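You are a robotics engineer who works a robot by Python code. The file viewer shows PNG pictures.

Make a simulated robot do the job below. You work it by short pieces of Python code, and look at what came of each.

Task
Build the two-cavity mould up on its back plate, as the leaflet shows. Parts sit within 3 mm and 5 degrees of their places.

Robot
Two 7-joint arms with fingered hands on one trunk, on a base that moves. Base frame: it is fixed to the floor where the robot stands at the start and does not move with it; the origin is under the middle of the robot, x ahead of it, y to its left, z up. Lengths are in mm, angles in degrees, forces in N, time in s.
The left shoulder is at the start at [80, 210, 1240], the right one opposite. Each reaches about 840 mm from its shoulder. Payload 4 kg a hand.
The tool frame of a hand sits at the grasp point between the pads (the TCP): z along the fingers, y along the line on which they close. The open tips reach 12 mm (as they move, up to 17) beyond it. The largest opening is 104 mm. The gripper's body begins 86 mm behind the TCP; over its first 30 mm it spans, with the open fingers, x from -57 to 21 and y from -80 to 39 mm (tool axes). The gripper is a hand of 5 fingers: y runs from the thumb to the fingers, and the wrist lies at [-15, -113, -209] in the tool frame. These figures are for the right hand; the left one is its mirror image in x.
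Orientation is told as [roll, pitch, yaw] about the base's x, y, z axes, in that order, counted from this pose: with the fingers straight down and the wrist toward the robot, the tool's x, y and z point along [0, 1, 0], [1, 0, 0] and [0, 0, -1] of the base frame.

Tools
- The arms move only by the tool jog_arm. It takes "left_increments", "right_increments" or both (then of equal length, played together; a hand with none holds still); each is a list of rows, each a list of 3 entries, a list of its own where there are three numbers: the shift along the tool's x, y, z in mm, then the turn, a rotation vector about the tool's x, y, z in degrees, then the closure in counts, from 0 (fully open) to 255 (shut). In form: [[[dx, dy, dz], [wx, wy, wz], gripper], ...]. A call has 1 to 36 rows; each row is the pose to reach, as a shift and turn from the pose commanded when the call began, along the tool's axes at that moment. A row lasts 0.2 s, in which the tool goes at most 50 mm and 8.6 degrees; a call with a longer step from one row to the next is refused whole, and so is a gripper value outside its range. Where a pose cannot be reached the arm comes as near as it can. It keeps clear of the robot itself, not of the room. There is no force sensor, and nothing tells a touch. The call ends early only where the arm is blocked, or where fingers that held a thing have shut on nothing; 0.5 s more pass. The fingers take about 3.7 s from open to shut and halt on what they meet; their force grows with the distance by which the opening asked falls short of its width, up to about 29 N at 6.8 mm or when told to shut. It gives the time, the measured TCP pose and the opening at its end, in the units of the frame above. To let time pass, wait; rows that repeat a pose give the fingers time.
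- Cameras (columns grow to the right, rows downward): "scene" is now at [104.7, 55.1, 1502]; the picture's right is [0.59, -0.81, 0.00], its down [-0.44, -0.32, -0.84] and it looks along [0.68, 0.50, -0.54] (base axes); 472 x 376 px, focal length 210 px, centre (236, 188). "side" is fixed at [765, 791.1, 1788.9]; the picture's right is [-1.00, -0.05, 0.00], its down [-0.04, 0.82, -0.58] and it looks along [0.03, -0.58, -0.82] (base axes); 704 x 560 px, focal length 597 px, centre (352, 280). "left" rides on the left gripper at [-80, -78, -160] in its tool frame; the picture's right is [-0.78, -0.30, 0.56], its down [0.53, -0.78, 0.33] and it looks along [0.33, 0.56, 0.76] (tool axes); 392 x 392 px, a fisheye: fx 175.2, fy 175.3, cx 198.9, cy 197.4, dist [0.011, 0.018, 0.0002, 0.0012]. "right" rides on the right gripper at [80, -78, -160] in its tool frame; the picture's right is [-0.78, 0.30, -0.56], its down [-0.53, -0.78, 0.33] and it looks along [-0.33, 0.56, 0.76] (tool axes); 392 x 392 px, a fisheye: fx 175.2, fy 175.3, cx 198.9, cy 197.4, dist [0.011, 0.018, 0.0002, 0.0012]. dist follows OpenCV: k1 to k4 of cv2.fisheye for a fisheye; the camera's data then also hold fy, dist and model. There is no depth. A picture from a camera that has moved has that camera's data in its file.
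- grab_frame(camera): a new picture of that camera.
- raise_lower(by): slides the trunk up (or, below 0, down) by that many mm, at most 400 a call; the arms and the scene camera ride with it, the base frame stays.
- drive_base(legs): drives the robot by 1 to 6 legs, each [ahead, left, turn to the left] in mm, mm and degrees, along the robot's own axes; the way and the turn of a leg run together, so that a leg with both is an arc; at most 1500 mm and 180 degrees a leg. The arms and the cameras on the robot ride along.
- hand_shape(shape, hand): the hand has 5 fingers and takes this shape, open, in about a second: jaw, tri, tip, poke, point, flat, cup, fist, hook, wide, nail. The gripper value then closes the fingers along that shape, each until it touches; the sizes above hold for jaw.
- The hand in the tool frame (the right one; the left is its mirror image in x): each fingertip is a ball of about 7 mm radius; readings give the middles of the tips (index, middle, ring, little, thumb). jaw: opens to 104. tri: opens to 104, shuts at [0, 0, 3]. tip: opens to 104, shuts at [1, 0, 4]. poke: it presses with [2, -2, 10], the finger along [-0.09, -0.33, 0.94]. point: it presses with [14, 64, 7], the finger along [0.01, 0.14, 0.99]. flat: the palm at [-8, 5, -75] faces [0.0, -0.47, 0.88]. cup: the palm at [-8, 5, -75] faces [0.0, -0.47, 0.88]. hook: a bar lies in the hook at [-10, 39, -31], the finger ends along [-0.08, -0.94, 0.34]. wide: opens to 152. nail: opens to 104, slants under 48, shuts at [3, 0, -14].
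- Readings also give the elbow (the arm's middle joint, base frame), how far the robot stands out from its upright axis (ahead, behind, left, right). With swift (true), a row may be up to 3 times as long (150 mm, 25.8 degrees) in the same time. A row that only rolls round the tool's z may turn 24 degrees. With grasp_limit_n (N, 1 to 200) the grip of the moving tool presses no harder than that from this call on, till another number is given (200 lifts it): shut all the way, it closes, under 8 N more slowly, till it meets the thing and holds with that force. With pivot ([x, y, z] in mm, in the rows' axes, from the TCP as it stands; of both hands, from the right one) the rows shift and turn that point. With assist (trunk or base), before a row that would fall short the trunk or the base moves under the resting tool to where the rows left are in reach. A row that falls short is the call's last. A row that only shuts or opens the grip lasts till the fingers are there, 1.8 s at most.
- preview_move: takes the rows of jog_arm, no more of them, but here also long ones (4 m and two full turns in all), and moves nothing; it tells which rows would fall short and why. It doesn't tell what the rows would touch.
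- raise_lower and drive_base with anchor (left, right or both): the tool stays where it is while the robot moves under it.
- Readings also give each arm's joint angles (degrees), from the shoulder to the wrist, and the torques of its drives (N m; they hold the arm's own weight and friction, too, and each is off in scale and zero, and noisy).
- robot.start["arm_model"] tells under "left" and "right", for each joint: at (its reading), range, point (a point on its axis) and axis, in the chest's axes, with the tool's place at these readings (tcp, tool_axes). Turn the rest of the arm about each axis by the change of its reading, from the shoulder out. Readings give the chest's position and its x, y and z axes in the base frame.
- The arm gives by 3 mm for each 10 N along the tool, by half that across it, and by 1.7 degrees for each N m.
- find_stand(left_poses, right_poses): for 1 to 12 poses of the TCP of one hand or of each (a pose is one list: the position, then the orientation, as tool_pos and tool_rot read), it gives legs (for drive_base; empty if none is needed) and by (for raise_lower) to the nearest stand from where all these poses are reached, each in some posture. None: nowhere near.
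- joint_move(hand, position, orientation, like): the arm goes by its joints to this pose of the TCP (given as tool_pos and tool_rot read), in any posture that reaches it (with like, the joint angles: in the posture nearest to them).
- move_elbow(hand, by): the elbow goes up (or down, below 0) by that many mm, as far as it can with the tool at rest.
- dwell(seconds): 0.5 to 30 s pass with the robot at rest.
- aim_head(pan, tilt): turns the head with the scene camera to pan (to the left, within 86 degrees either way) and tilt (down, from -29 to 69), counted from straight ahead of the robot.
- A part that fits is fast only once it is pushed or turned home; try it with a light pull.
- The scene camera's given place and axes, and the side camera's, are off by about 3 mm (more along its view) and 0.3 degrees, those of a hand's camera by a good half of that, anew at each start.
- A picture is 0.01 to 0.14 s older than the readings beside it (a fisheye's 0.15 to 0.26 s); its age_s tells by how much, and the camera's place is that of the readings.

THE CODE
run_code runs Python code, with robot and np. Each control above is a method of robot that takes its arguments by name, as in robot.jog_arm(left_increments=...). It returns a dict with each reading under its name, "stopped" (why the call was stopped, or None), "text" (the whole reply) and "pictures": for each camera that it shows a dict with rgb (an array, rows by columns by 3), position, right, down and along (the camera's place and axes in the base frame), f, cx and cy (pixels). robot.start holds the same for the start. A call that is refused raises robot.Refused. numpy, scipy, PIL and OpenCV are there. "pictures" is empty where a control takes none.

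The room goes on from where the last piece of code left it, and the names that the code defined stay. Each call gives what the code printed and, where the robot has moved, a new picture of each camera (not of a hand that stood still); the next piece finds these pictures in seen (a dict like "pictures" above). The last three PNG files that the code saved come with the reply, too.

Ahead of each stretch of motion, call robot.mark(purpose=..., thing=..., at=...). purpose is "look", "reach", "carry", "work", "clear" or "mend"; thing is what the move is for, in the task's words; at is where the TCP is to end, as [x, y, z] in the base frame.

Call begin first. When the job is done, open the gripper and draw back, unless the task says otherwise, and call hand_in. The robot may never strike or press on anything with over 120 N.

Request:
begin()

```text
The code runs in /workdir/runs/start0.
time: 0.0
left_tool_pos: [381.8, 392.7, 1144.7]
left_tool_rot: [-0.1, 0.1, 0.1]
left_grip_width: 103.6
left_shape: jaw
left_fingertips: [[-5.6, 58.4, 3.2], [10.7, 59.1, 3.7], [27.8, 59.6, -0.6], [43.7, 56.9, -18.7], [0.0, -58.4, 2.0]]
left_joint angles: [-99.8, -66.5, 142.6, 113.8, 71.3, -109.8, 10.6]
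left_joint torques: [0.43, -9.79, 2.65, 1.51, -0.11, 1.02, -0.01]
left_elbow: [114.5, 474.4, 1105.2]
right_tool_pos: [421.9, -68.2, 1084.4]
right_tool_rot: [-0.2, 0.1, -0.1]
right_grip_width: 104.1
right_shape: jaw
right_fingertips: [[5.8, 58.5, 3.1], [-10.7, 59.2, 4.0], [-28.0, 59.8, 0.1], [-43.0, 57.0, -19.5], [0.5, -59.0, 1.6]]
right_joint angles: [-57.2, 47.5, 32.3, 120.2, -43.6, -115.3, -9.3]
right_joint torques: [-0.52, 8.46, -1.6, 1.03, 0.04, 0.91, 0.0]
right_elbow: [187.2, -27.3, 1024.4]
trunk travel left (down, up): [-615.0, 225.0]
robot x, y, heading: [0.2, 0.2, 0.0]
stands out: [498.0, 270.0, 545.0, 300.0]
chest position: [2.9, 2.2, 1240.0]
chest axes: [[1.0, 0.0, -0.0018], [0.0, 1.0, -0.0016], [0.0018, 0.0016, 1.0]]
head pan, tilt: [36.2, 32.8]
at 0 s; pictures: scene, right, left, side
```

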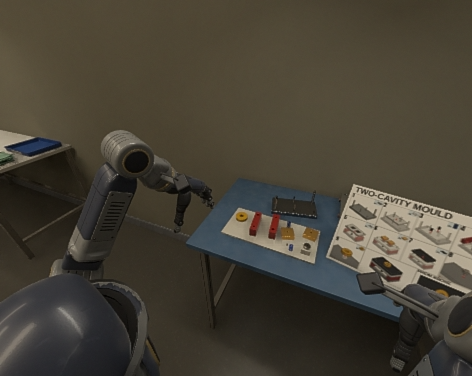

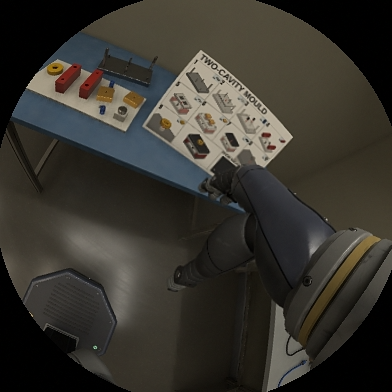

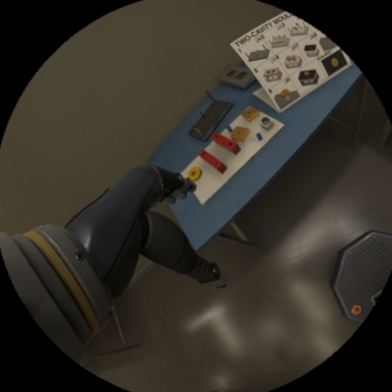

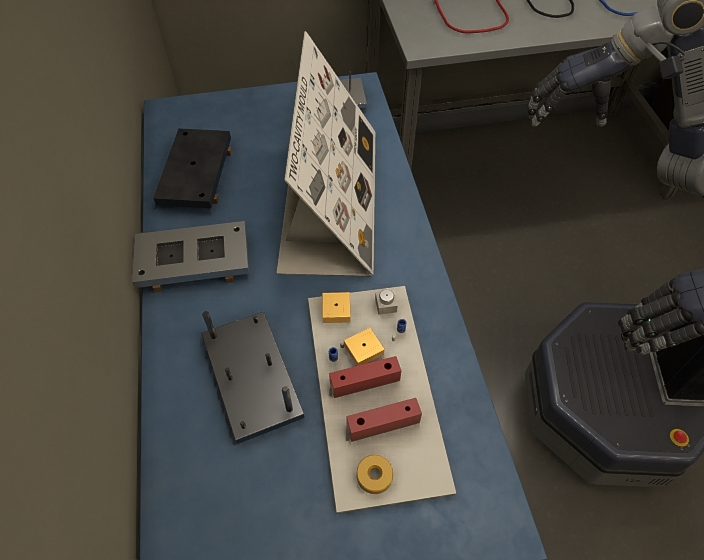

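```python
from PIL import Image
import cv2, os
print(os.getcwd())
print(robot.start.keys())
P=robot.start['pictures']
for k,v in P.items():
    print(k,{a:b for a,b in v.items() if a!='rgb'})
def crop(p,box,s,name):
    im=Image.fromarray(p['rgb']).crop(box)
    im=im.resize((int(im.width*s),int(im.height*s)),Image.LANCZOS); im.save(name)
crop(P['scene'],(320,170,472,320),7,'a.png')
crop(P['right'],(135,40,300,190),7,'b.png')
crop(P['side'],(120,200,470,530),3.5,'c.png')
print(robot.start['arm_model'])
```

```text
/workdir/runs/start0
dict_keys(['stopped', 'text', 'time', 'left_tool_pos', 'left_tool_rot', 'left_grip_width', 'left_shape', 'left_fingertips', 'left_joint angles', 'left_joint torques', 'left_elbow', 'right_tool_pos', 'right_tool_rot', 'right_grip_width', 'right_shape', 'right_fingertips', 'right_joint angles', 'right_joint torques', 'right_elbow', 'trunk travel left (down, up)', 'robot x, y, heading', 'stands out', 'chest position', 'chest axes', 'head pan, tilt', 'pictures', 'arm_model'])
scene {'position': array([ 104.7,   55.1, 1502. ]), 'right': array([ 5.907e-01, -8.069e-01,  2.000e-04]), 'down': array([-0.439 , -0.3216, -0.839 ]), 'along': array([ 0.677 ,  0.4955, -0.5442]), 'f': 209.7, 'cx': 236.0, 'cy': 188.0, 'age_s': 0.039}
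right {'position': array([ 345.6,   12.4, 1244.1]), 'right': array([ 0.2947, -0.7766,  0.5569]), 'down': array([-0.7775, -0.5336, -0.3327]), 'along': array([ 0.5556, -0.3349, -0.7611]), 'f': 175.2, 'cx': 198.9, 'cy': 197.4, 'fy': 175.3, 'dist': array([0.011 , 0.018 , 0.0002, 0.0012]), 'model': 'fisheye', 'age_s': 0.197}
left {'position': array([ 304.7,  314.4, 1305.6]), 'right': array([-0.2971, -0.7777, -0.5541]), 'down': array([-0.777 ,  0.5341, -0.333 ]), 'along': array([ 0.555 ,  0.3316, -0.763 ]), 'f': 175.2, 'cx': 198.9, 'cy': 197.4, 'fy': 175.3, 'dist': array([0.011 , 0.018 , 0.0002, 0.0012]), 'model': 'fisheye', 'age_s': 0.197}
side {'position': array([ 765. ,  791.1, 1788.9]), 'right': array([-0.9989, -0.0473,  0.    ]), 'down': array([-0.0387,  0.8164, -0.5761]), 'along': array([ 0.0273, -0.5755, -0.8174]), 'f': 596.9, 'cx': 352.0, 'cy': 280.0, 'age_s': 0.106}
{'left': {'at': [-99.78, -66.5, 142.61, 113.76, 71.33, -109.84, 10.61], 'range': [[-107.0, 107.0], [-66.0, 124.0], [-147.0, 147.0], [2.0, 147.0], [-164.0, 164.0], [-115.0, 115.0], [-172.0, 172.0]], 'point': [[77.6, 207.9, 70.6], [77.7, 208.0, 0.6], [91.8, 289.4, -35.2], [111.7, 475.2, -133.1], [154.7, 440.2, -52.3], [263.4, 404.7, 116.7], [305.6, 404.8, 60.9]], 'axis': [[-0.0018, -0.0016, 1.0], [-0.9855, 0.1699, -0.0015], [-0.1566, -0.9043, 0.397], [0.7428, -0.3728, -0.5561], [-0.5327, 0.1741, -0.8282], [-0.1464, -0.9828, -0.1124], [-0.6033, -0.0014, 0.7975]], 'slides': [False, False, False, False, False, False, False], 'tcp': [377.2, 390.0, -92.3], 'tool_axes': [[-0.0004, 1.0, 0.0014], [1.0, 0.0004, 0.0018], [0.0018, 0.0014, -1.0]]}, 'right': {'at': [-57.16, 47.49, 32.33, 120.18, -43.62, -115.27, -9.34], 'range': [[-107.0, 107.0], [-66.0, 124.0], [-147.0, 147.0], [2.0, 147.0], [-164.0, 164.0], [-115.0, 115.0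], [-172.0, 172.0]], 'point': [[77.6, -212.1, 69.9], [77.7, -212.0, -0.1], [113.8, -156.2, -60.8], [182.9, -29.6, -214.8], [211.9, -56.5, -125.1], [304.4, -86.9, 54.2], [346.7, -86.8, -1.6]], 'axis': [[0.0018, 0.0016, -1.0], [0.8402, -0.5423, 0.0007], [0.401, 0.6204, -0.674], [0.5146, -0.7613, -0.3945], [0.4536, -0.1488, 0.8787], [-0.1294, -0.9865, -0.1002], [0.6038, 0.0018, -0.7972]], 'slides': [False, False, False, False, False, False, False], 'tcp': [418.4, -71.4, -154.7], 'tool_axes': [[0.0, 1.0, 0.0023], [1.0, 0.0, 0.0025], [0.0025, 0.0023, -1.0]]}}
at 0 s; pictures: a.png, b.png, c.png
```

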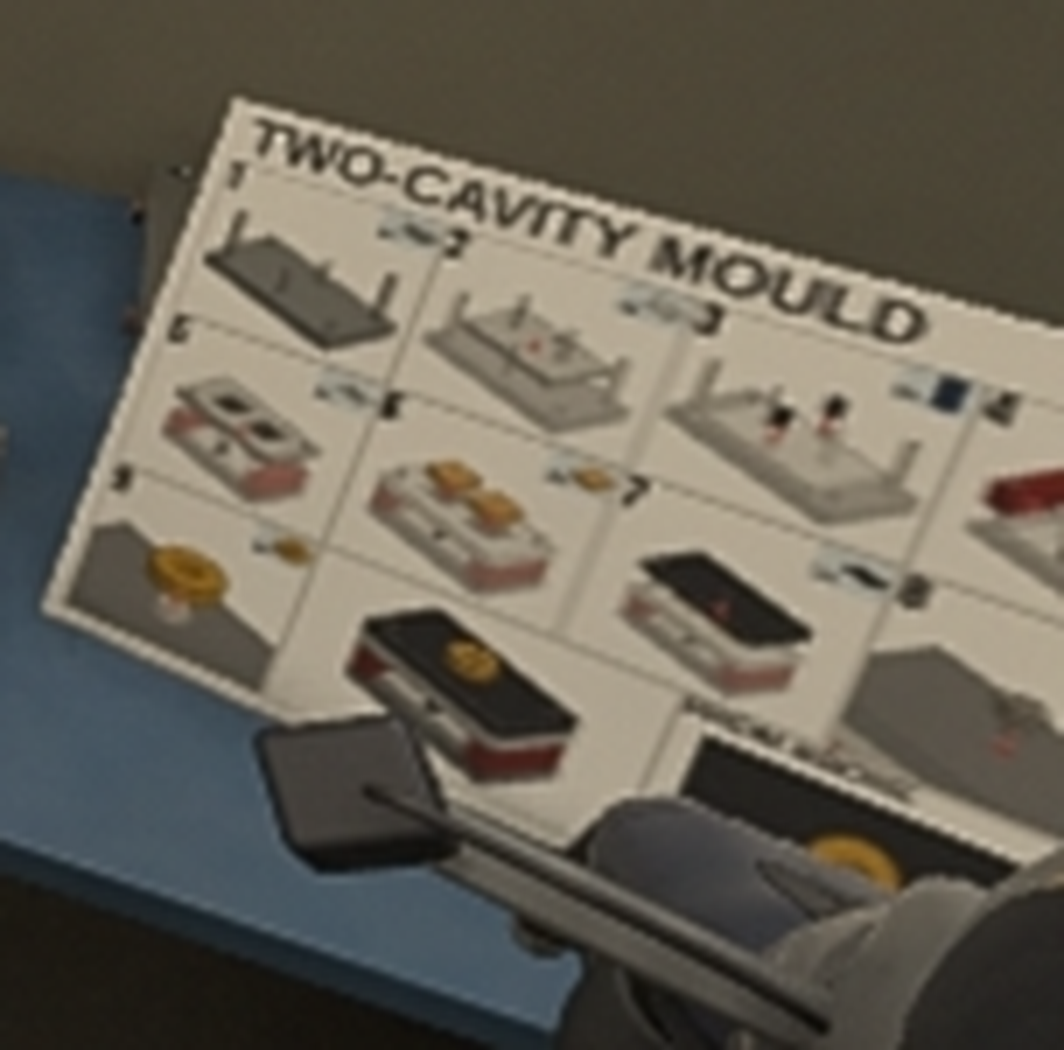

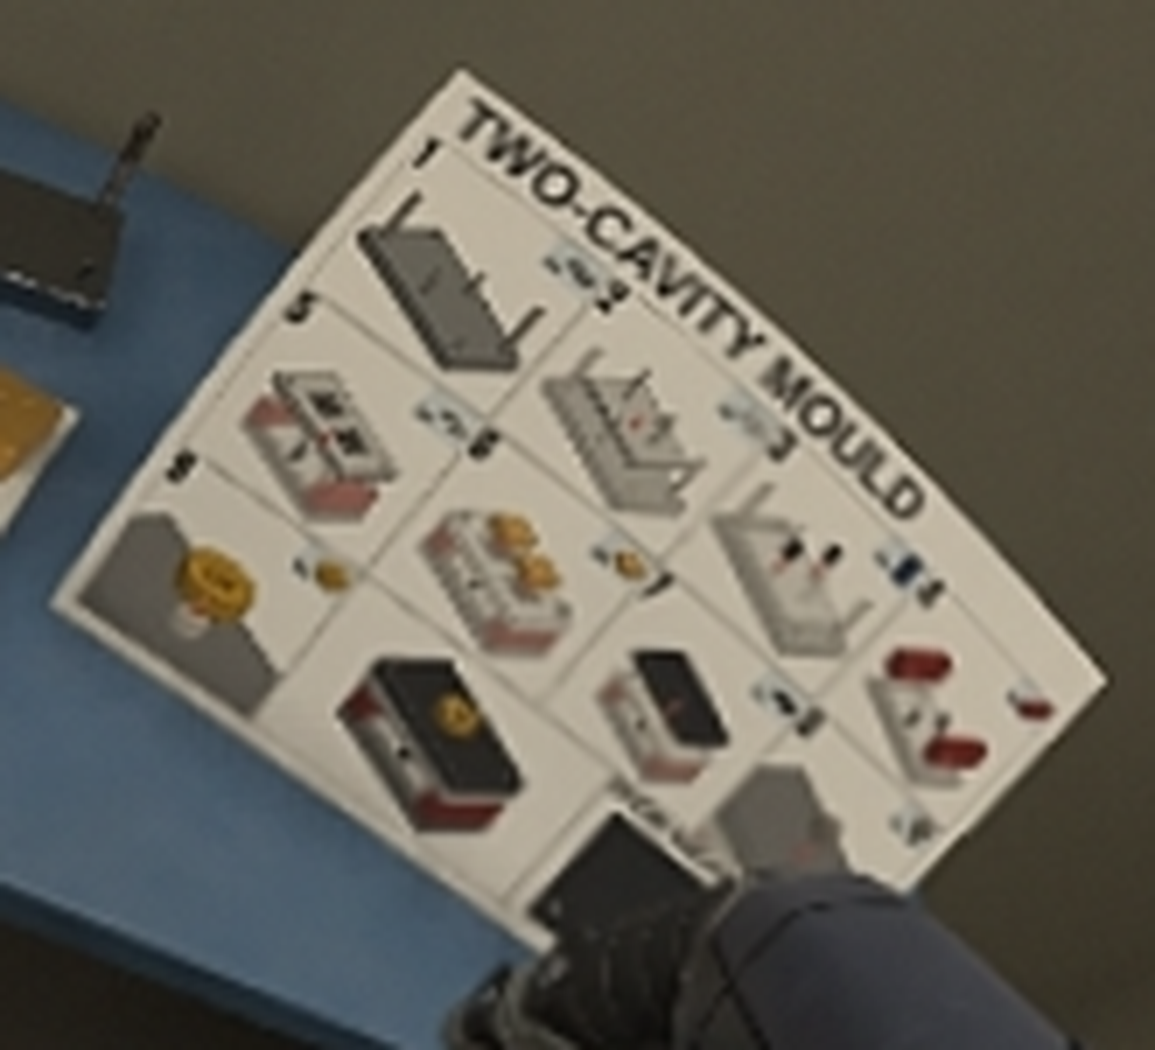

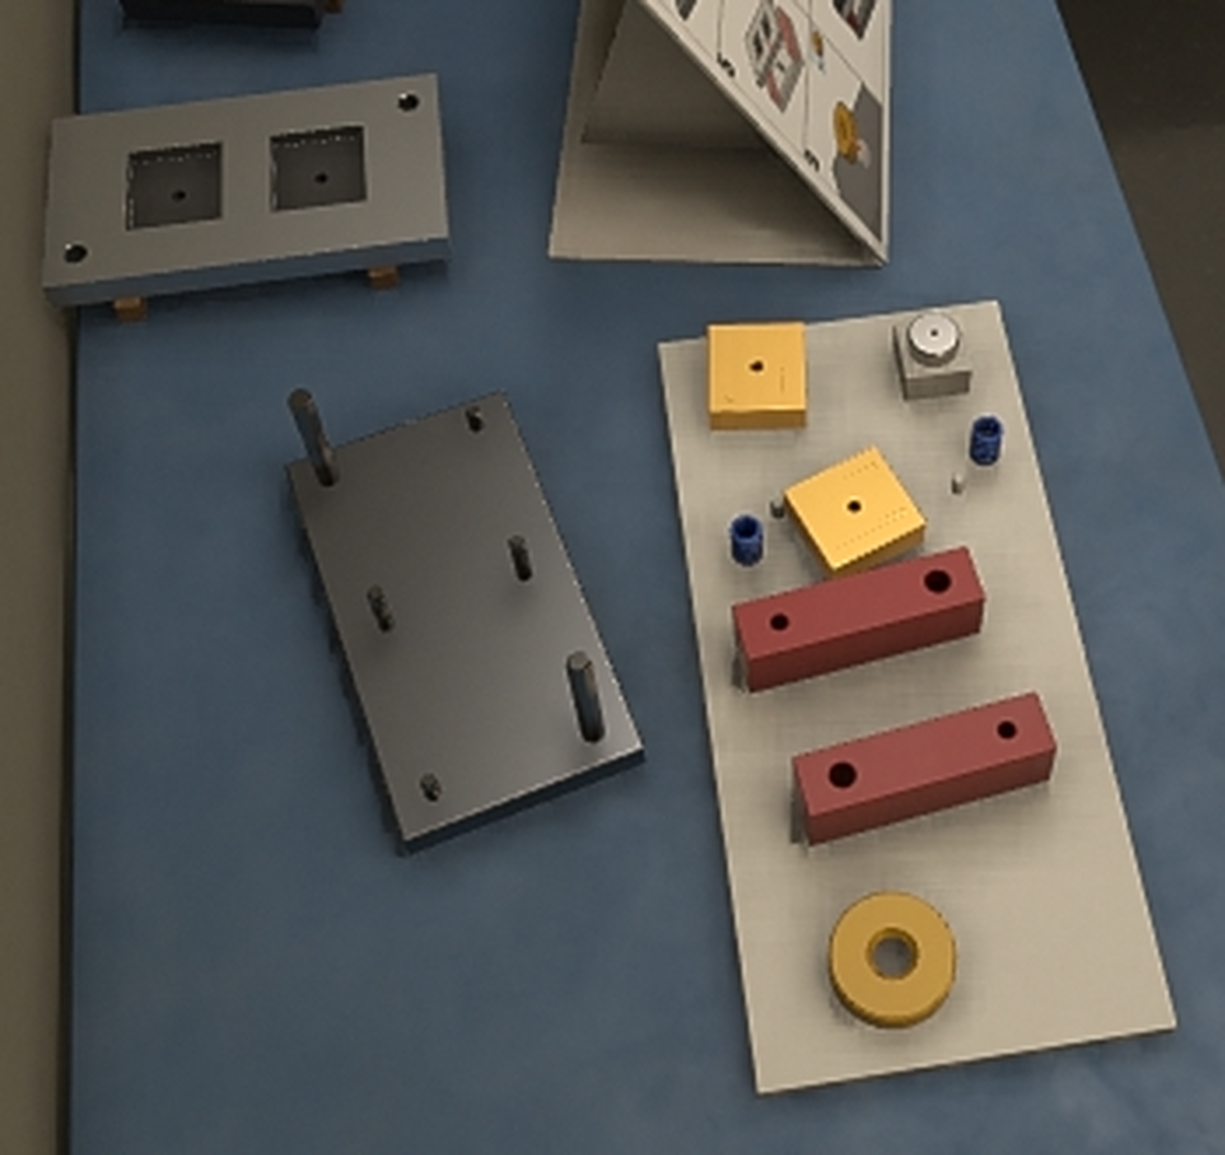

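```python
crop(P['side'],(120,20,420,300),4,'a.png')
crop(P['left'],(170,0,370,210),5.5,'b.png')
crop(P['scene'],(200,170,350,280),7,'c.png')
```

```text
at 0 s; pictures: a.png, b.png, c.png
```

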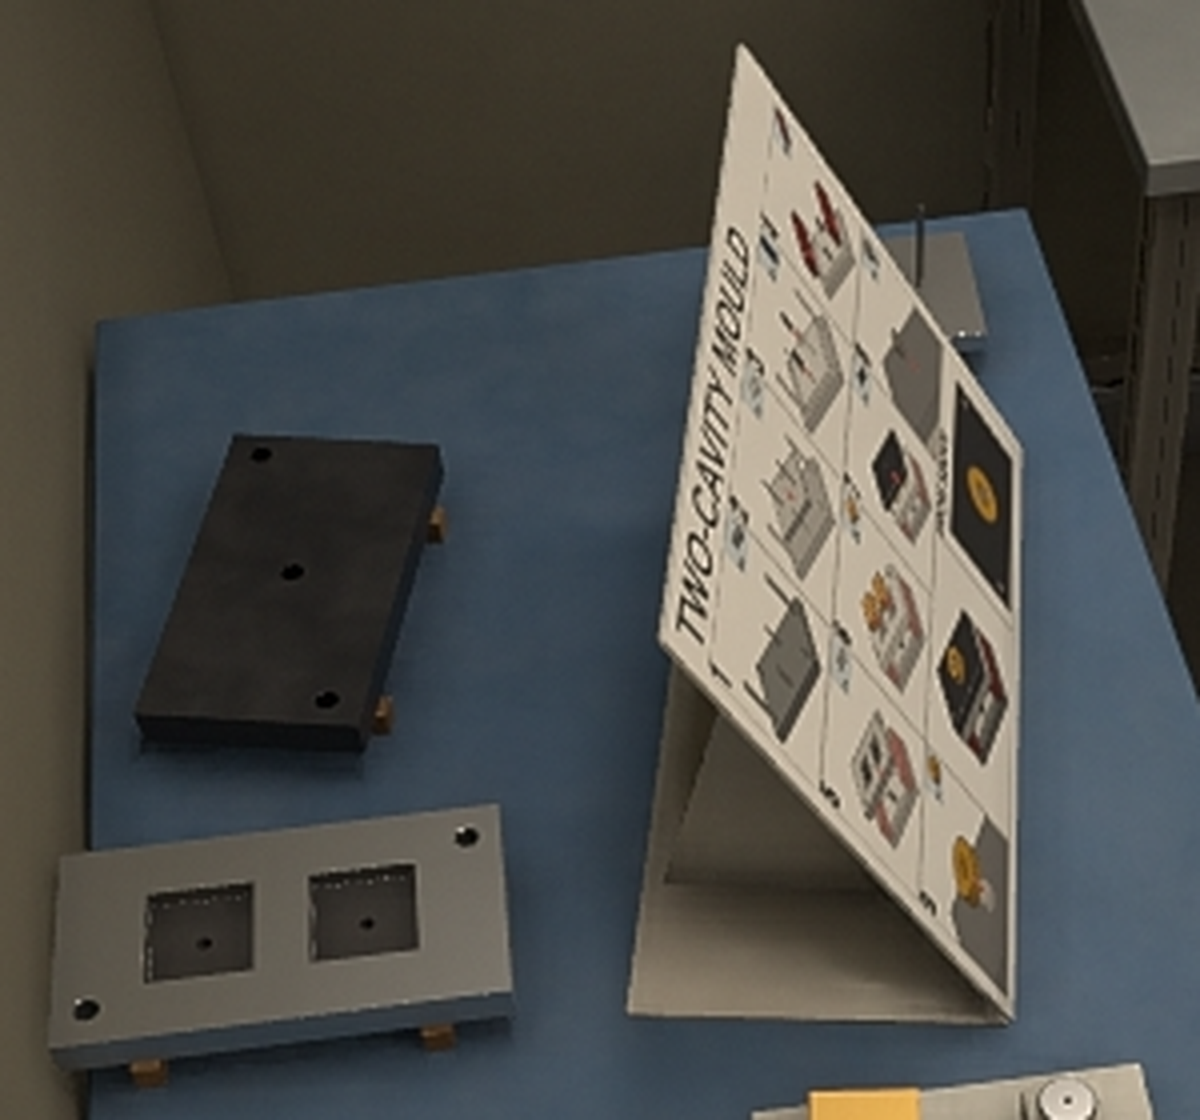

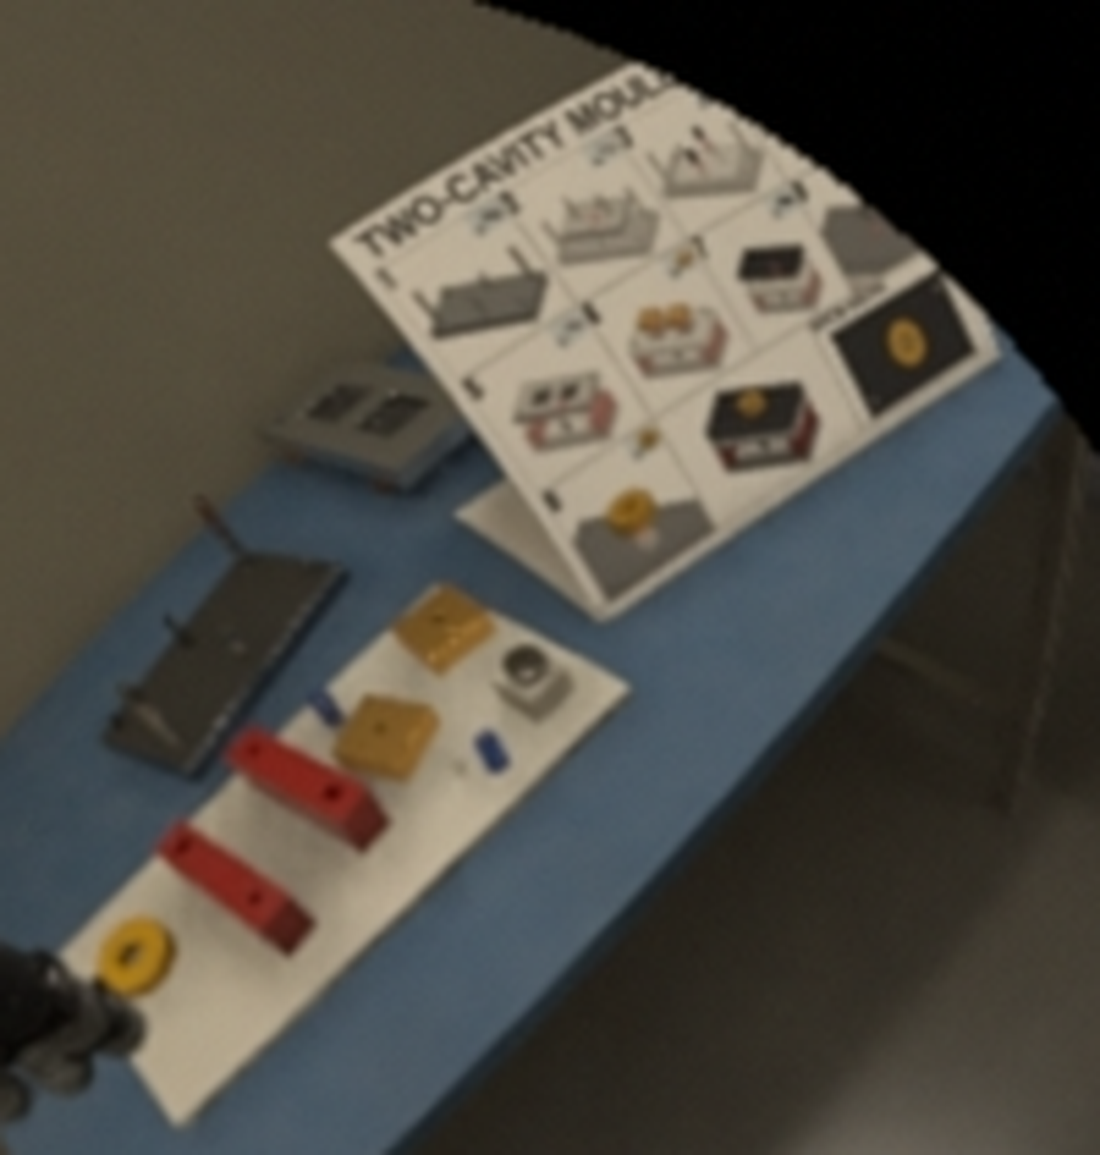

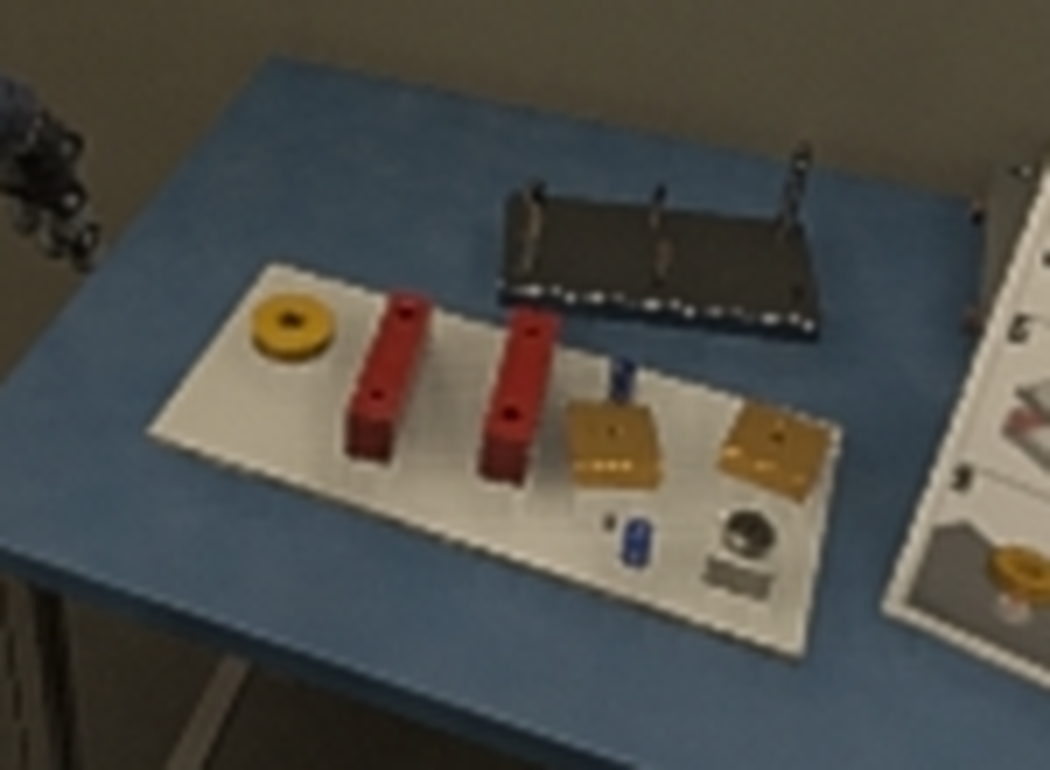

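```python
lib='''
import numpy as np, cv2
from PIL import Image, ImageDraw
from scipy.spatial.transform import Rotation as Rot
from scipy.optimize import least_squares
np.set_printoptions(precision=2,suppress=True,linewidth=160)
def camR(p):
    M=np.array([p['right'],p['down'],p['along']],float)
    u,s,vt=np.linalg.svd(M); return u@vt
def proj(p,X):
    X=np.atleast_2d(np.array(X,float)); c=(X-p['position'])@camR(p).T
    if p.get('model')=='fisheye':
        r=np.hypot(c[:,0],c[:,1])+1e-12; th=np.arctan2(r,c[:,2]); k=p['dist']
        td=th*(1+k[0]*th**2+k[1]*th**4+k[2]*th**6+k[3]*th**8)
        return np.c_[p['cx']+p['f']*td*c[:,0]/r, p['cy']+p['fy']*td*c[:,1]/r]
    return np.c_[p['cx']+p['f']*c[:,0]/c[:,2], p['cy']+p.get('fy',p['f'])*c[:,1]/c[:,2]]
def ray(p,uv):
    x=(uv[0]-p['cx'])/p['f']; y=(uv[1]-p['cy'])/p.get('fy',p['f'])
    if p.get('model')=='fisheye':
        td=np.hypot(x,y)+1e-12; th=td; k=p['dist']
        for i in range(30):
            f=th*(1+k[0]*th**2+k[1]*th**4+k[2]*th**6+k[3]*th**8)-td
            th-=f/(1+3*k[0]*th**2+5*k[1]*th**4+7*k[2]*th**6+9*k[3]*th**8)
        d=np.array([np.sin(th)*x/td,np.sin(th)*y/td,np.cos(th)])
    else:
        d=np.array([x,y,1.]); d/=np.linalg.norm(d)
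    return np.array(p['position'],float), camR(p).T@d
def onz(p,uv,z):
    o,d=ray(p,uv); return o+d*(z-o[2])/d[2]
def tri(obs):
    A=np.zeros((3,3)); b=np.zeros(3)
    for p,uv in obs:
        o,d=ray(p,uv); M=np.eye(3)-np.outer(d,d); A+=M; b+=M@o
    X=np.linalg.solve(A,b)
    f=lambda X: np.concatenate([proj(p,X)[0]-np.array(uv) for p,uv in obs])
    r=least_squares(f,X); return r.x, r.fun
def crop(p,box,s,name=None,gain=1.0,gamma=1.0):
    a=p['rgb'].astype(float)/255; a=np.clip((a*gain)**gamma,0,1)*255
    im=Image.fromarray(a.astype(np.uint8)).crop(box)
    im=im.resize((int(im.width*s),int(im.height*s)),Image.BICUBIC)
    if name: im.save(name)
    return im
R0=np.array([[0,1,0],[1,0,0],[0,0,-1.]]).T
def rpy2R(rpy): return Rot.from_euler('xyz',rpy,degrees=True).as_matrix()@R0
def R2rpy(R): return Rot.from_matrix(R@R0.T).as_euler('xyz',degrees=True)
def Rz(a): return Rot.from_euler('z',a,degrees=True).as_matrix()
'''
open('lib.py','w').write(lib); exec(lib)
S=P['side'];C=P['scene'];L=P['left'];Rr=P['right']
def s35(x,y): return (120+x/3.5,200+y/3.5)
def s4(x,y): return (120+x/4,20+y/4)
def c7(x,y): return (200+x/7,170+y/7)
def l55(x,y): return (170+x/5.5,y/5.5)
pts={'mat1':[(S,s35(997,301)),(C,c7(803,657)),(L,l55(631,688))],
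'mat2':[(S,s35(1176,1025)),(C,c7(147,431)),(L,l55(180,1127))],
'mat3':[(S,s35(758,1092)),(C,c7(272,263))],
'mat4':[(S,s35(658,343)),(C,c7(843,425))],
'ring':[(S,s35(892,953)),(C,c7(292,319)),(L,l55(132,952))],
'sp1big':[(S,s35(842,774)),(C,c7(406,314)),(L,l55(183,846))],
'sp1sm':[(S,s35(1006,729)),(C,c7(377,395)),(L,l55(255,898))],
'sp2big':[(S,s35(937,580)),(C,c7(511,413)),(L,l55(332,792))],
'sp2sm':[(S,s35(779,622)),(C,c7(533,331)),(L,l55(254,750))],
'ins1':[(S,s35(854,506)),(C,c7(612,432)),(L,l55(380,729))],
'ins2':[(S,s35(756,366)),(C,c7(778,437)),(L,l55(439,621))],
'pilfar':[(S,s35(300,397)),(C,c7(803,150)),(L,l55(201,502))],
'leafTL':[(S,s4(660,640)),(L,l55(329,240))],
'leafBL':[(S,s4(1014,1020)),(L,l55(606,620))],
'leafTR':[(S,s4(741,43)),(Rr,(135+1108/7,40+682/7))],
'leafback':[(S,s4(628,1012)),(L,l55(453,514))],
'cavC':[(S,s4(50,1048)),(L,l55(258,432))],
}
for k,v in pts.items(): print(k,*tri(v))
```

```text
mat1 [694.33 122.03 826.5 ] [-0.67 -0.42 -1.6  -0.79  1.76  0.29]
mat2 [614.52 516.27 828.57] [-0.18 -0.09 -0.86 -0.55  0.61  0.03]
mat3 [800.6  552.83 824.56] [-0.21 -0.23 -1.06  0.27]
mat4 [880.87 157.5  824.24] [-0.26 -0.46 -1.06  0.54]
ring [743.29 495.06 844.96] [-0.22 -0.17 -1.12 -0.65  0.76  0.13]
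sp1big [769.03 421.71 870.04] [-0.23 -0.15 -1.26 -0.92  1.1   0.08]
sp1sm [693.38 396.09 869.99] [-0.26 -0.11 -1.18 -1.12  1.23  0.14]
sp2big [726.72 320.66 871.03] [-0.3  -0.15 -1.19 -1.01  1.25  0.15]
sp2sm [802.53 346.31 870.31] [-0.3  -0.21 -1.47 -0.91  1.27  0.08]
ins1 [768.71 270.13 850.36] [-0.28 -0.11 -1.09 -0.87  1.25  0.05]
ins2 [824.36 186.54 849.03] [-0.38 -0.22 -1.46 -0.62  1.4  -0.11]
pilfar [1042.51  258.79  916.53] [-0.19 -0.15 -1.25 -0.65  1.24 -0.15]
leafTL [ 906.28  106.52 1090.69] [-0.    0.08  0.04 -0.16]
leafBL [755.16 102.85 831.58] [-0.01 -0.07 -0.05  0.12]
leafTR [ 912.61 -316.5  1089.1 ] [ 0.01 -0.07 -0.13  0.  ]
leafback [945.63 108.52 832.89] [ 0.03  0.17  0.13 -0.37]
cavC [1212.71  161.02  858.67] [ 0.03  0.2   0.15 -0.59]
at 0 s; pictures: none, as the robot has not moved
```

```python
lib2='''
def ortho(p,z,xr,yr,s,name=None,gain=1.0,gamma=1.0,grid=None):
    # top view: picture up = +x, picture left = +y ; s px per mm
    xs=xr[1]-(np.arange(int((xr[1]-xr[0])*s))+.5)/s; ys=yr[1]-(np.arange(int((yr[1]-yr[0])*s))+.5)/s
    Y,X=np.meshgrid(ys,xs); uv=proj(p,np.c_[X.ravel(),Y.ravel(),np.full(X.size,z)])-0.5
    im=cv2.remap(p['rgb'],uv[:,0].reshape(X.shape).astype(np.float32),uv[:,1].reshape(X.shape).astype(np.float32),cv2.INTER_CUBIC)
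    im=(np.clip((im/255.*gain)**gamma,0,1)*255).astype(np.uint8)
    im=Image.fromarray(im)
    if grid:
        d=ImageDraw.Draw(im,'RGBA')
        for x in np.arange(np.ceil(xr[0]/grid)*grid,xr[1],grid):
            d.line([(0,(xr[1]-x)*s),(im.width,(xr[1]-x)*s)],fill=(0,255,0,70)); d.text((2,(xr[1]-x)*s),str(int(x)),fill=(0,255,0,255))
        for y in np.arange(np.ceil(yr[0]/grid)*grid,yr[1],grid):
            d.line([((yr[1]-y)*s,0),((yr[1]-y)*s,im.height)],fill=(0,255,0,70)); d.text(((yr[1]-y)*s+2,2),str(int(y)),fill=(0,255,0,255))
    if name: im.save(name)
    return im
'''
exec(lib2); open('lib.py','a').write(lib2)
ortho(S,824,(200,1400),(-900,700),0.8,'a.png',grid=100,gain=1.3)
for n,uv in {'tFR':(377,72.5),'tBR':(144,100),'tF':(547,559),'tB':(139,559)}.items(): print(n,onz(S,uv,823))
print(onz(C,(186,243),823),onz(C,(239,178),823))
```

```text
tFR [ 763.26 -557.04  823.  ]
tBR [1345.8  -417.27  823.  ]
tF [483.11 605.04 823.  ]
tB [1090.01  633.79  823.  ]
[478.75 591.3  823.  ] [1056.04  727.51  823.  ]
at 0 s; pictures: a.png
```

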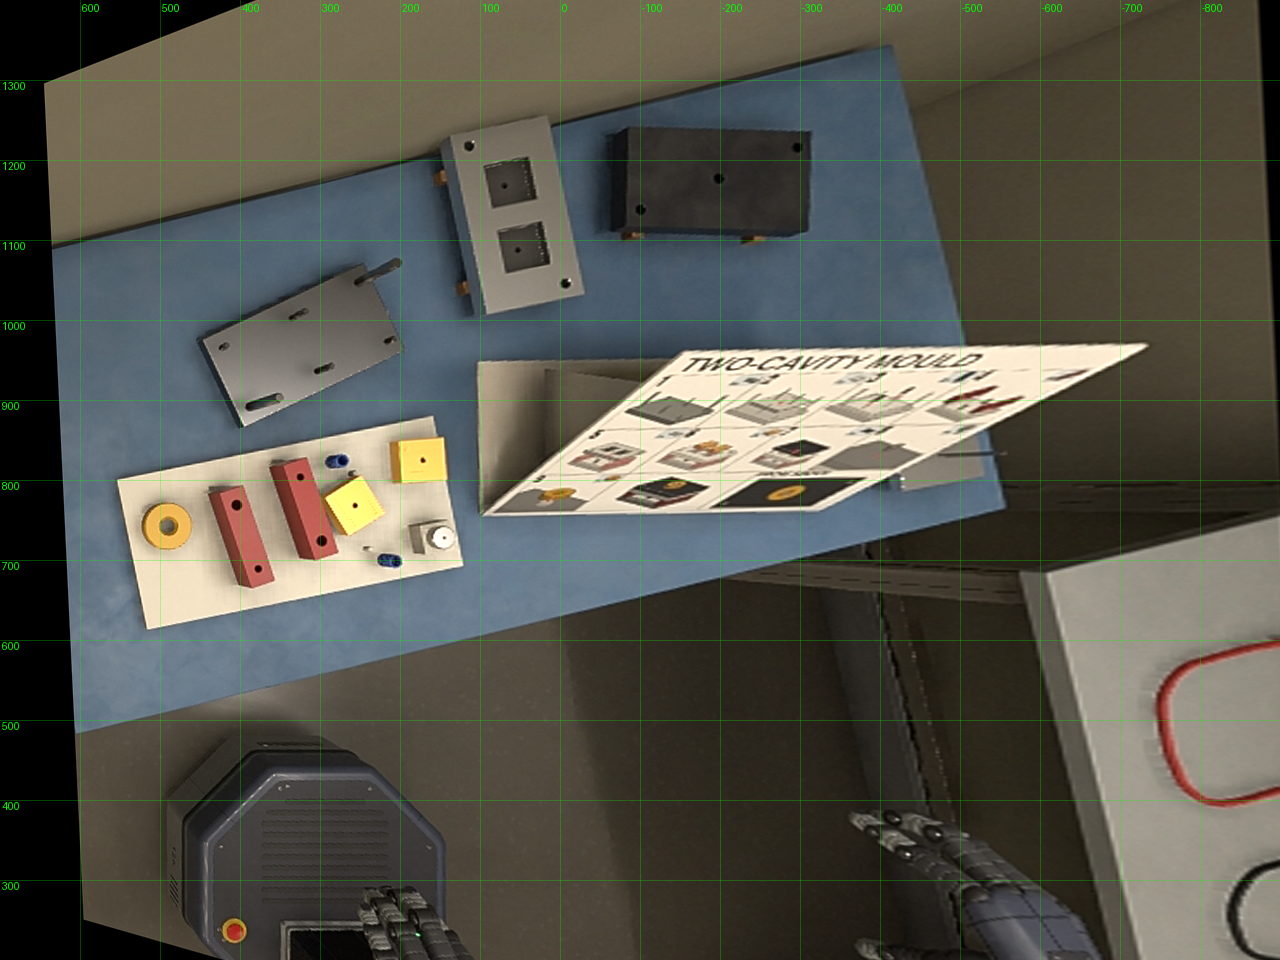

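```python
import time
crop(S,(500,250,704,510),4,'a.png',gain=1.8)
crop(S,(500,0,704,250),4,'b.png',gain=1.8)
im=Image.new('RGB',(1568,784)); im.paste(crop(L,(0,0,392,392),2,gain=1.8),(0,0)); im.paste(crop(Rr,(0,0,392,392),2,gain=1.8),(784,0)); im.save('c.png')
print(tri([(S,(680,437)),(L,(356.5,310))]))
print([m for m in dir(robot) if not m.startswith('_')])
```

```text
(array([-77.06, 178.37, 254.18]), array([-0.12, -0.06, -0.02,  0.31]))
['Refused', 'start']
at 0 s; pictures: a.png, b.png, c.png
```

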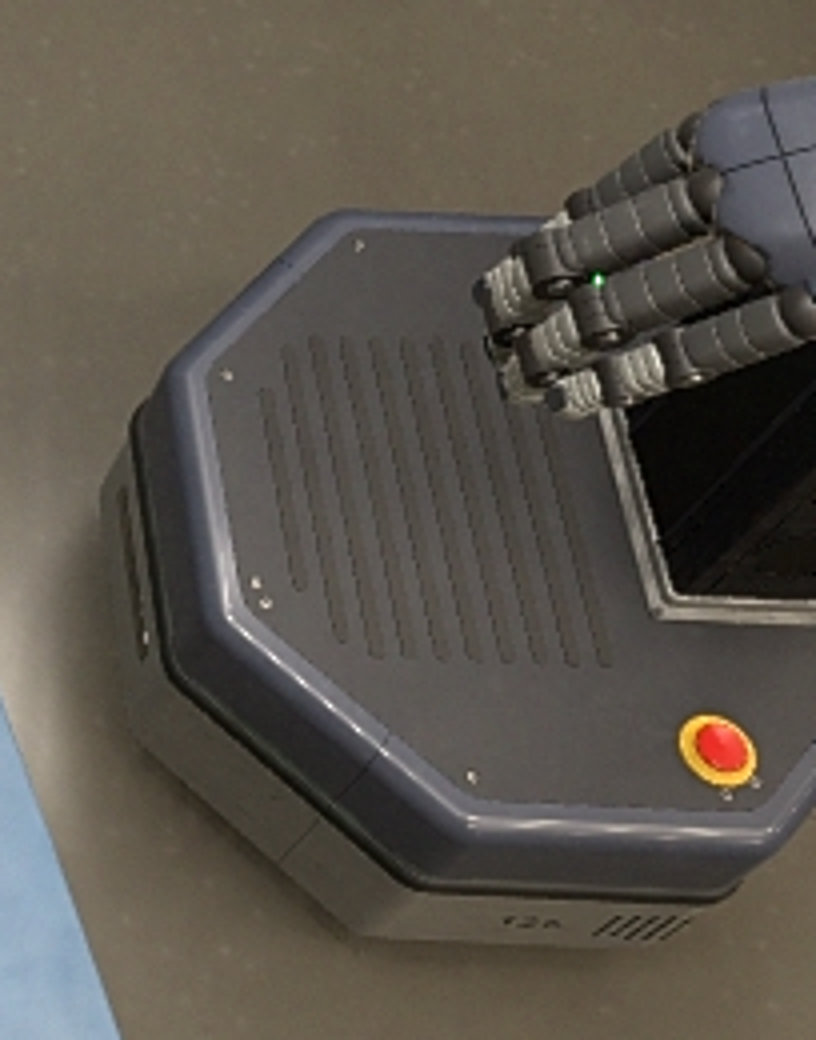

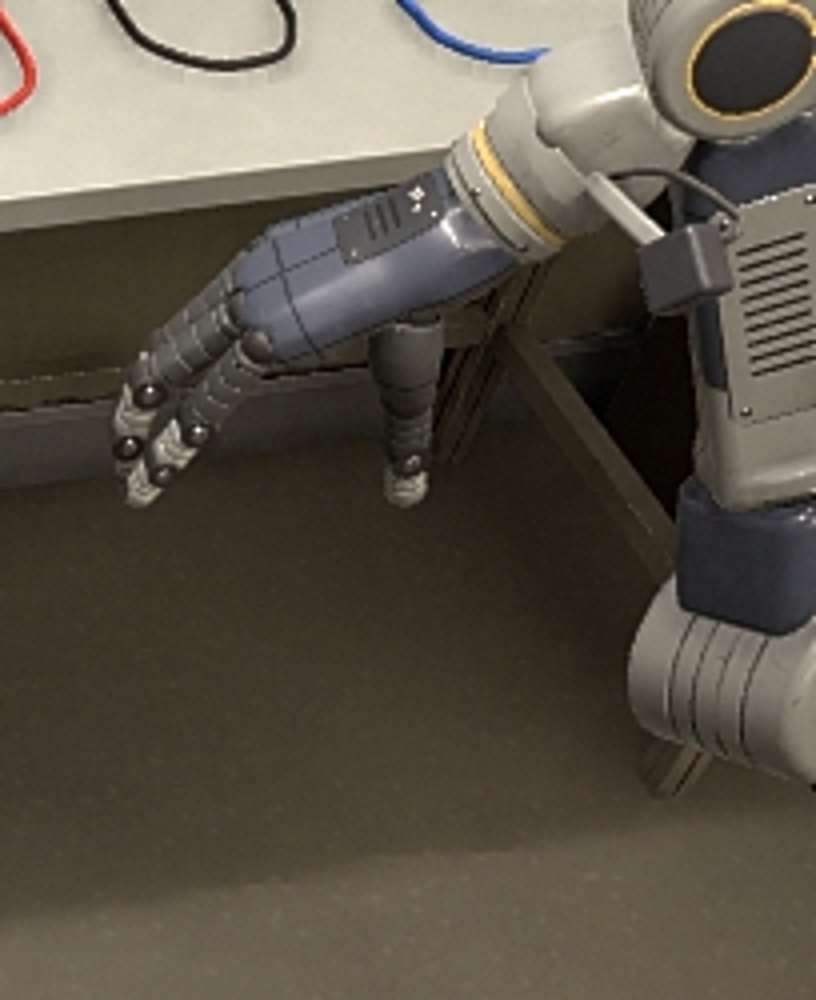

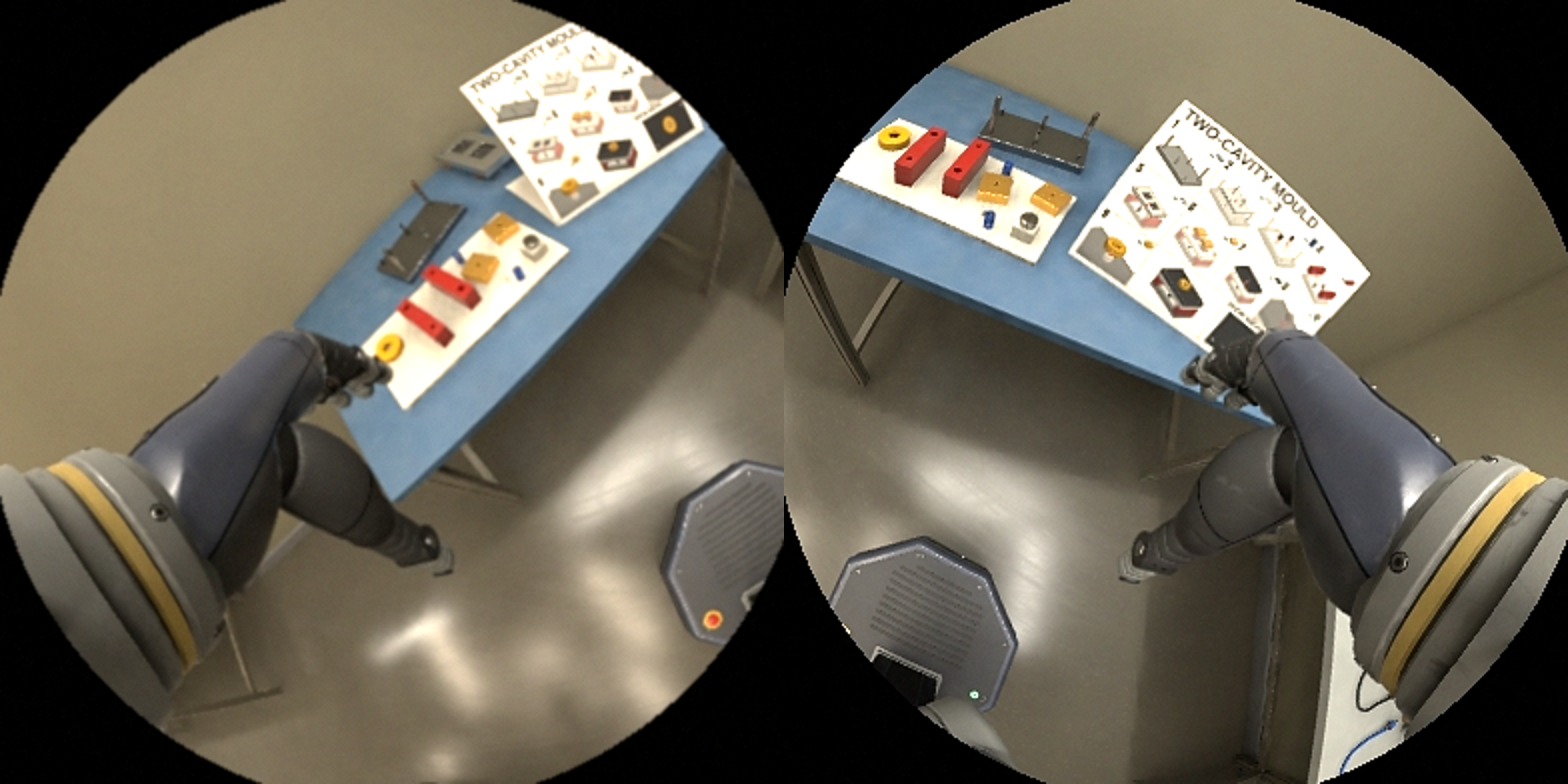

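```python
for z in (700,750,800,850,900):
    print(z,onz(S,(407,62),z),onz(S,(600,41),z),onz(S,(381,0),z),'|',onz(Rr,(270,335),z),onz(Rr,(265,388),z))
print('column',onz(S,(500+660/4,250+612/4),245),'base',[onz(S,(500+a/4,250+b/4),240) for a,b in [(225,620),(470,825),(180,370),(335,215)]])
print('legs',onz(Rr,((865-784)/2,385/2),0),onz(L,(520/2,495/2),0),onz(L,(707/2,293/2),0),onz(Rr,((1142-784)/2,478/2),0),onz(C,(213,328),0))
print('n legs',onz(S,(411,166),0),onz(S,(500+660/4,795/4),0))
lib3='''
AM=robot.start['arm_model']
def fk_chest(hand,q):
    m=AM[hand]; R=np.eye(3); t=np.zeros(3); pts=[]
    for i in range(7):
        a=np.array(m['axis'][i]); a=a/np.linalg.norm(a); p=np.array(m['point'][i])
        pts.append(R@p+t)
        Ri=Rot.from_rotvec(a*np.radians(q[i]-m['at'][i])).as_matrix()
        t=R@(p-Ri@p)+t; R=R@Ri
    return R@np.array(m['tcp'])+t, R@np.array(m['tool_axes']).T, np.array(pts)
def fk(hand,q,st):
    # st = (x,y,heading,chest z)
    p,R,pts=fk_chest(hand,q); B=Rz(st[2]); o=np.array([st[0],st[1],st[3]])+B@np.array([2.9,2,0])
    return B@p+o,B@R,pts@B.T+o
def ik(hand,pos,R,st,q0,elz=None,wq=0.02):
    rg=np.array(AM[hand]['range']); q0=np.clip(np.array(q0,float),rg[:,0]+.01,rg[:,1]-.01)
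    def f(q):
        p,Rq,pts=fk(hand,q,st)
        r=[p-pos,np.degrees(Rot.from_matrix(Rq@R.T).as_rotvec())*4,(q-q0)*wq]
        if elz is not None: r.append([(pts[3][2]-elz)*0.05])
        return np.concatenate(r)
    r=least_squares(f,q0,bounds=(rg[:,0],rg[:,1]),max_nfev=60)
    return r.x,np.linalg.norm(r.fun[:6]),fk(hand,r.x,st)[2]
'''
exec(lib3); open('lib.py','a').write(lib3)
for h in ('left','right'):
    p,R,pts=fk(h,robot.start[h+'_joint angles'],(0,0,0,1240)); print(p,R2rpy(R)); print(pts); print(np.linalg.norm(pts[3]-pts[1]),np.linalg.norm(pts[5]-pts[3]))
    print(fk(h,[0,0,0,2,0,0,0],(0,0,0,1240)))
```

```text
700 [ 674.15 -784.12  700.  ] [  74.09 -920.25  700.  ] [  758.81 -1121.1    700.  ] | [ 278.93 -872.46  700.  ] [ -31.45 -966.03  700.  ]
750 [ 678.32 -711.79  750.  ] [ 105.82 -841.67  750.  ] [  759.09 -1033.3    750.  ] | [ 285.06 -791.15  750.  ] [   3.2  -876.11  750.  ]
800 [ 682.5  -639.46  800.  ] [ 137.54 -763.09  800.  ] [ 759.38 -945.49  800.  ] | [ 291.18 -709.83  800.  ] [  37.85 -786.2   800.  ]
850 [ 686.67 -567.13  850.  ] [ 169.27 -684.51  850.  ] [ 759.66 -857.69  850.  ] | [ 297.31 -628.52  850.  ] [  72.5  -696.29  850.  ]
900 [ 690.84 -494.8   900.  ] [ 200.99 -605.93  900.  ] [ 759.95 -769.88  900.  ] | [ 303.44 -547.2   900.  ] [ 107.15 -606.38  900.  ]
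column [-67.05  78.5  245.  ] base [array([232.26,  96.42, 240.  ]), array([ 92.97, 233.55, 240.  ]), array([ 236.02, -100.62,  240.  ]), array([  97.57, -243.67,  240.  ])]
legs [540.31 566.15   0.  ] [556.2  563.83   0.  ] [ 809.44 -516.89    0.  ] [ 802.05 -501.18    0.  ] [538.77 557.38   0.  ]
n legs [  602.96 -1070.53     0.  ] [-424.26 -931.2     0.  ]
[ 380.28  391.84 1147.77] [ 0.13 -0.15 -0.01]
[[  80.5   209.9  1310.6 ]
 [  80.6   210.   1240.6 ]
 [  94.73  291.4  1204.8 ]
 [ 114.69  477.19 1106.9 ]
 [ 157.65  442.11 1187.69]
 [ 266.31  406.43 1356.68]
 [ 308.56  406.55 1300.92]]
300.7117053450135 300.6379553932476
(array([ 65.68, 196.36, 405.01]), array([[ 0.  ,  0.82, -0.57],
       [ 1.  ,  0.  ,  0.  ],
       [ 0.  , -0.57, -0.82]]), array([[  80.5 ,  209.9 , 1310.6 ],
       [  80.64,  209.99, 1240.6 ],
       [  80.86,  210.14, 1150.56],
       [  61.33,  210.54,  940.52],
       [  84.88,  210.64,  845.4 ],
       [  92.36,  211.  ,  641.48],
       [  94.91,  211.12,  571.57]]))
[ 421.1   -68.98 1085.45] [ 0.18 -0.16  0.04]
[[  80.5  -210.1  1309.9 ]
 [  80.6  -210.   1239.9 ]
 [ 116.67 -154.17 1179.21]
 [ 185.7   -27.5  1025.23]
 [ 214.66  -54.39 1114.95]
 [ 307.07  -84.72 1294.31]
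 [ 349.38  -84.55 1238.52]]
300.72061952901834 300.6768032626499
(array([  65.56, -193.72,  404.24]), array([[ 0.  ,  0.82, -0.57],
       [ 1.  ,  0.  ,  0.  ],
       [ 0.  , -0.57, -0.82]]), array([[  80.5 , -210.1 , 1309.9 ],
       [  80.6 , -209.97, 1239.9 ],
       [  80.72, -209.86, 1149.89],
       [  61.17, -209.48,  939.81],
       [  84.65, -209.36,  844.63],
       [  92.18, -209.11,  640.73],
       [  94.78, -209.03,  570.76]]))
at 0 s; pictures: none, as the robot has not moved
```

```python
robot.mark(purpose="look",thing="ejector plate and leaflet",at=[421.9,-68.2,1084.4])
r=robot.aim_head(pan=-25,tilt=45)
print(r['text']); print(r['pictures'].keys())
C1=robot.grab_frame(camera='scene')['pictures']['scene']
crop(C1,(0,0,472,376),3,'a.png',gain=1.4)
```

```text
time: 1.7
left_tool_pos: [381.4, 392.7, 1144.8]
left_tool_rot: [-0.2, 0.2, 0.1]
left_grip_width: 103.6
left_shape: jaw
left_fingertips: [[-5.6, 58.4, 3.2], [10.7, 59.1, 3.7], [27.8, 59.6, -0.6], [43.7, 56.9, -18.7], [0.0, -58.4, 2.0]]
left_joint angles: [-99.7, -66.5, 142.6, 113.7, 71.4, -109.9, 10.6]
left_joint torques: [0.11, -9.87, 2.43, 1.46, -0.13, 1.0, -0.03]
left_elbow: [114.5, 474.4, 1105.2]
right_tool_pos: [422.0, -67.8, 1084.6]
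right_tool_rot: [-0.2, 0.1, -0.1]
right_grip_width: 104.1
right_shape: jaw
right_fingertips: [[5.8, 58.5, 3.1], [-10.7, 59.2, 4.0], [-28.0, 59.8, 0.1], [-43.0, 57.0, -19.5], [0.5, -59.0, 1.6]]
right_joint angles: [-57.2, 47.6, 32.2, 120.1, -43.7, -115.3, -9.3]
right_joint torques: [-0.44, 8.27, -1.89, 1.14, 0.07, 0.86, 0.04]
right_elbow: [187.2, -27.3, 1024.4]
trunk travel left (down, up): [-615.0, 225.0]
robot x, y, heading: [0.2, 0.2, 0.0]
stands out: [499.0, 270.0, 545.0, 300.0]
chest position: [2.9, 2.1, 1240.0]
chest axes: [[1.0, 0.0, -0.0018], [0.0, 1.0, -0.0016], [0.0018, 0.0016, 1.0]]
head pan, tilt: [-25.0, 45.0]
dict_keys([])
at 2 s; pictures: scene, side, a.png
```

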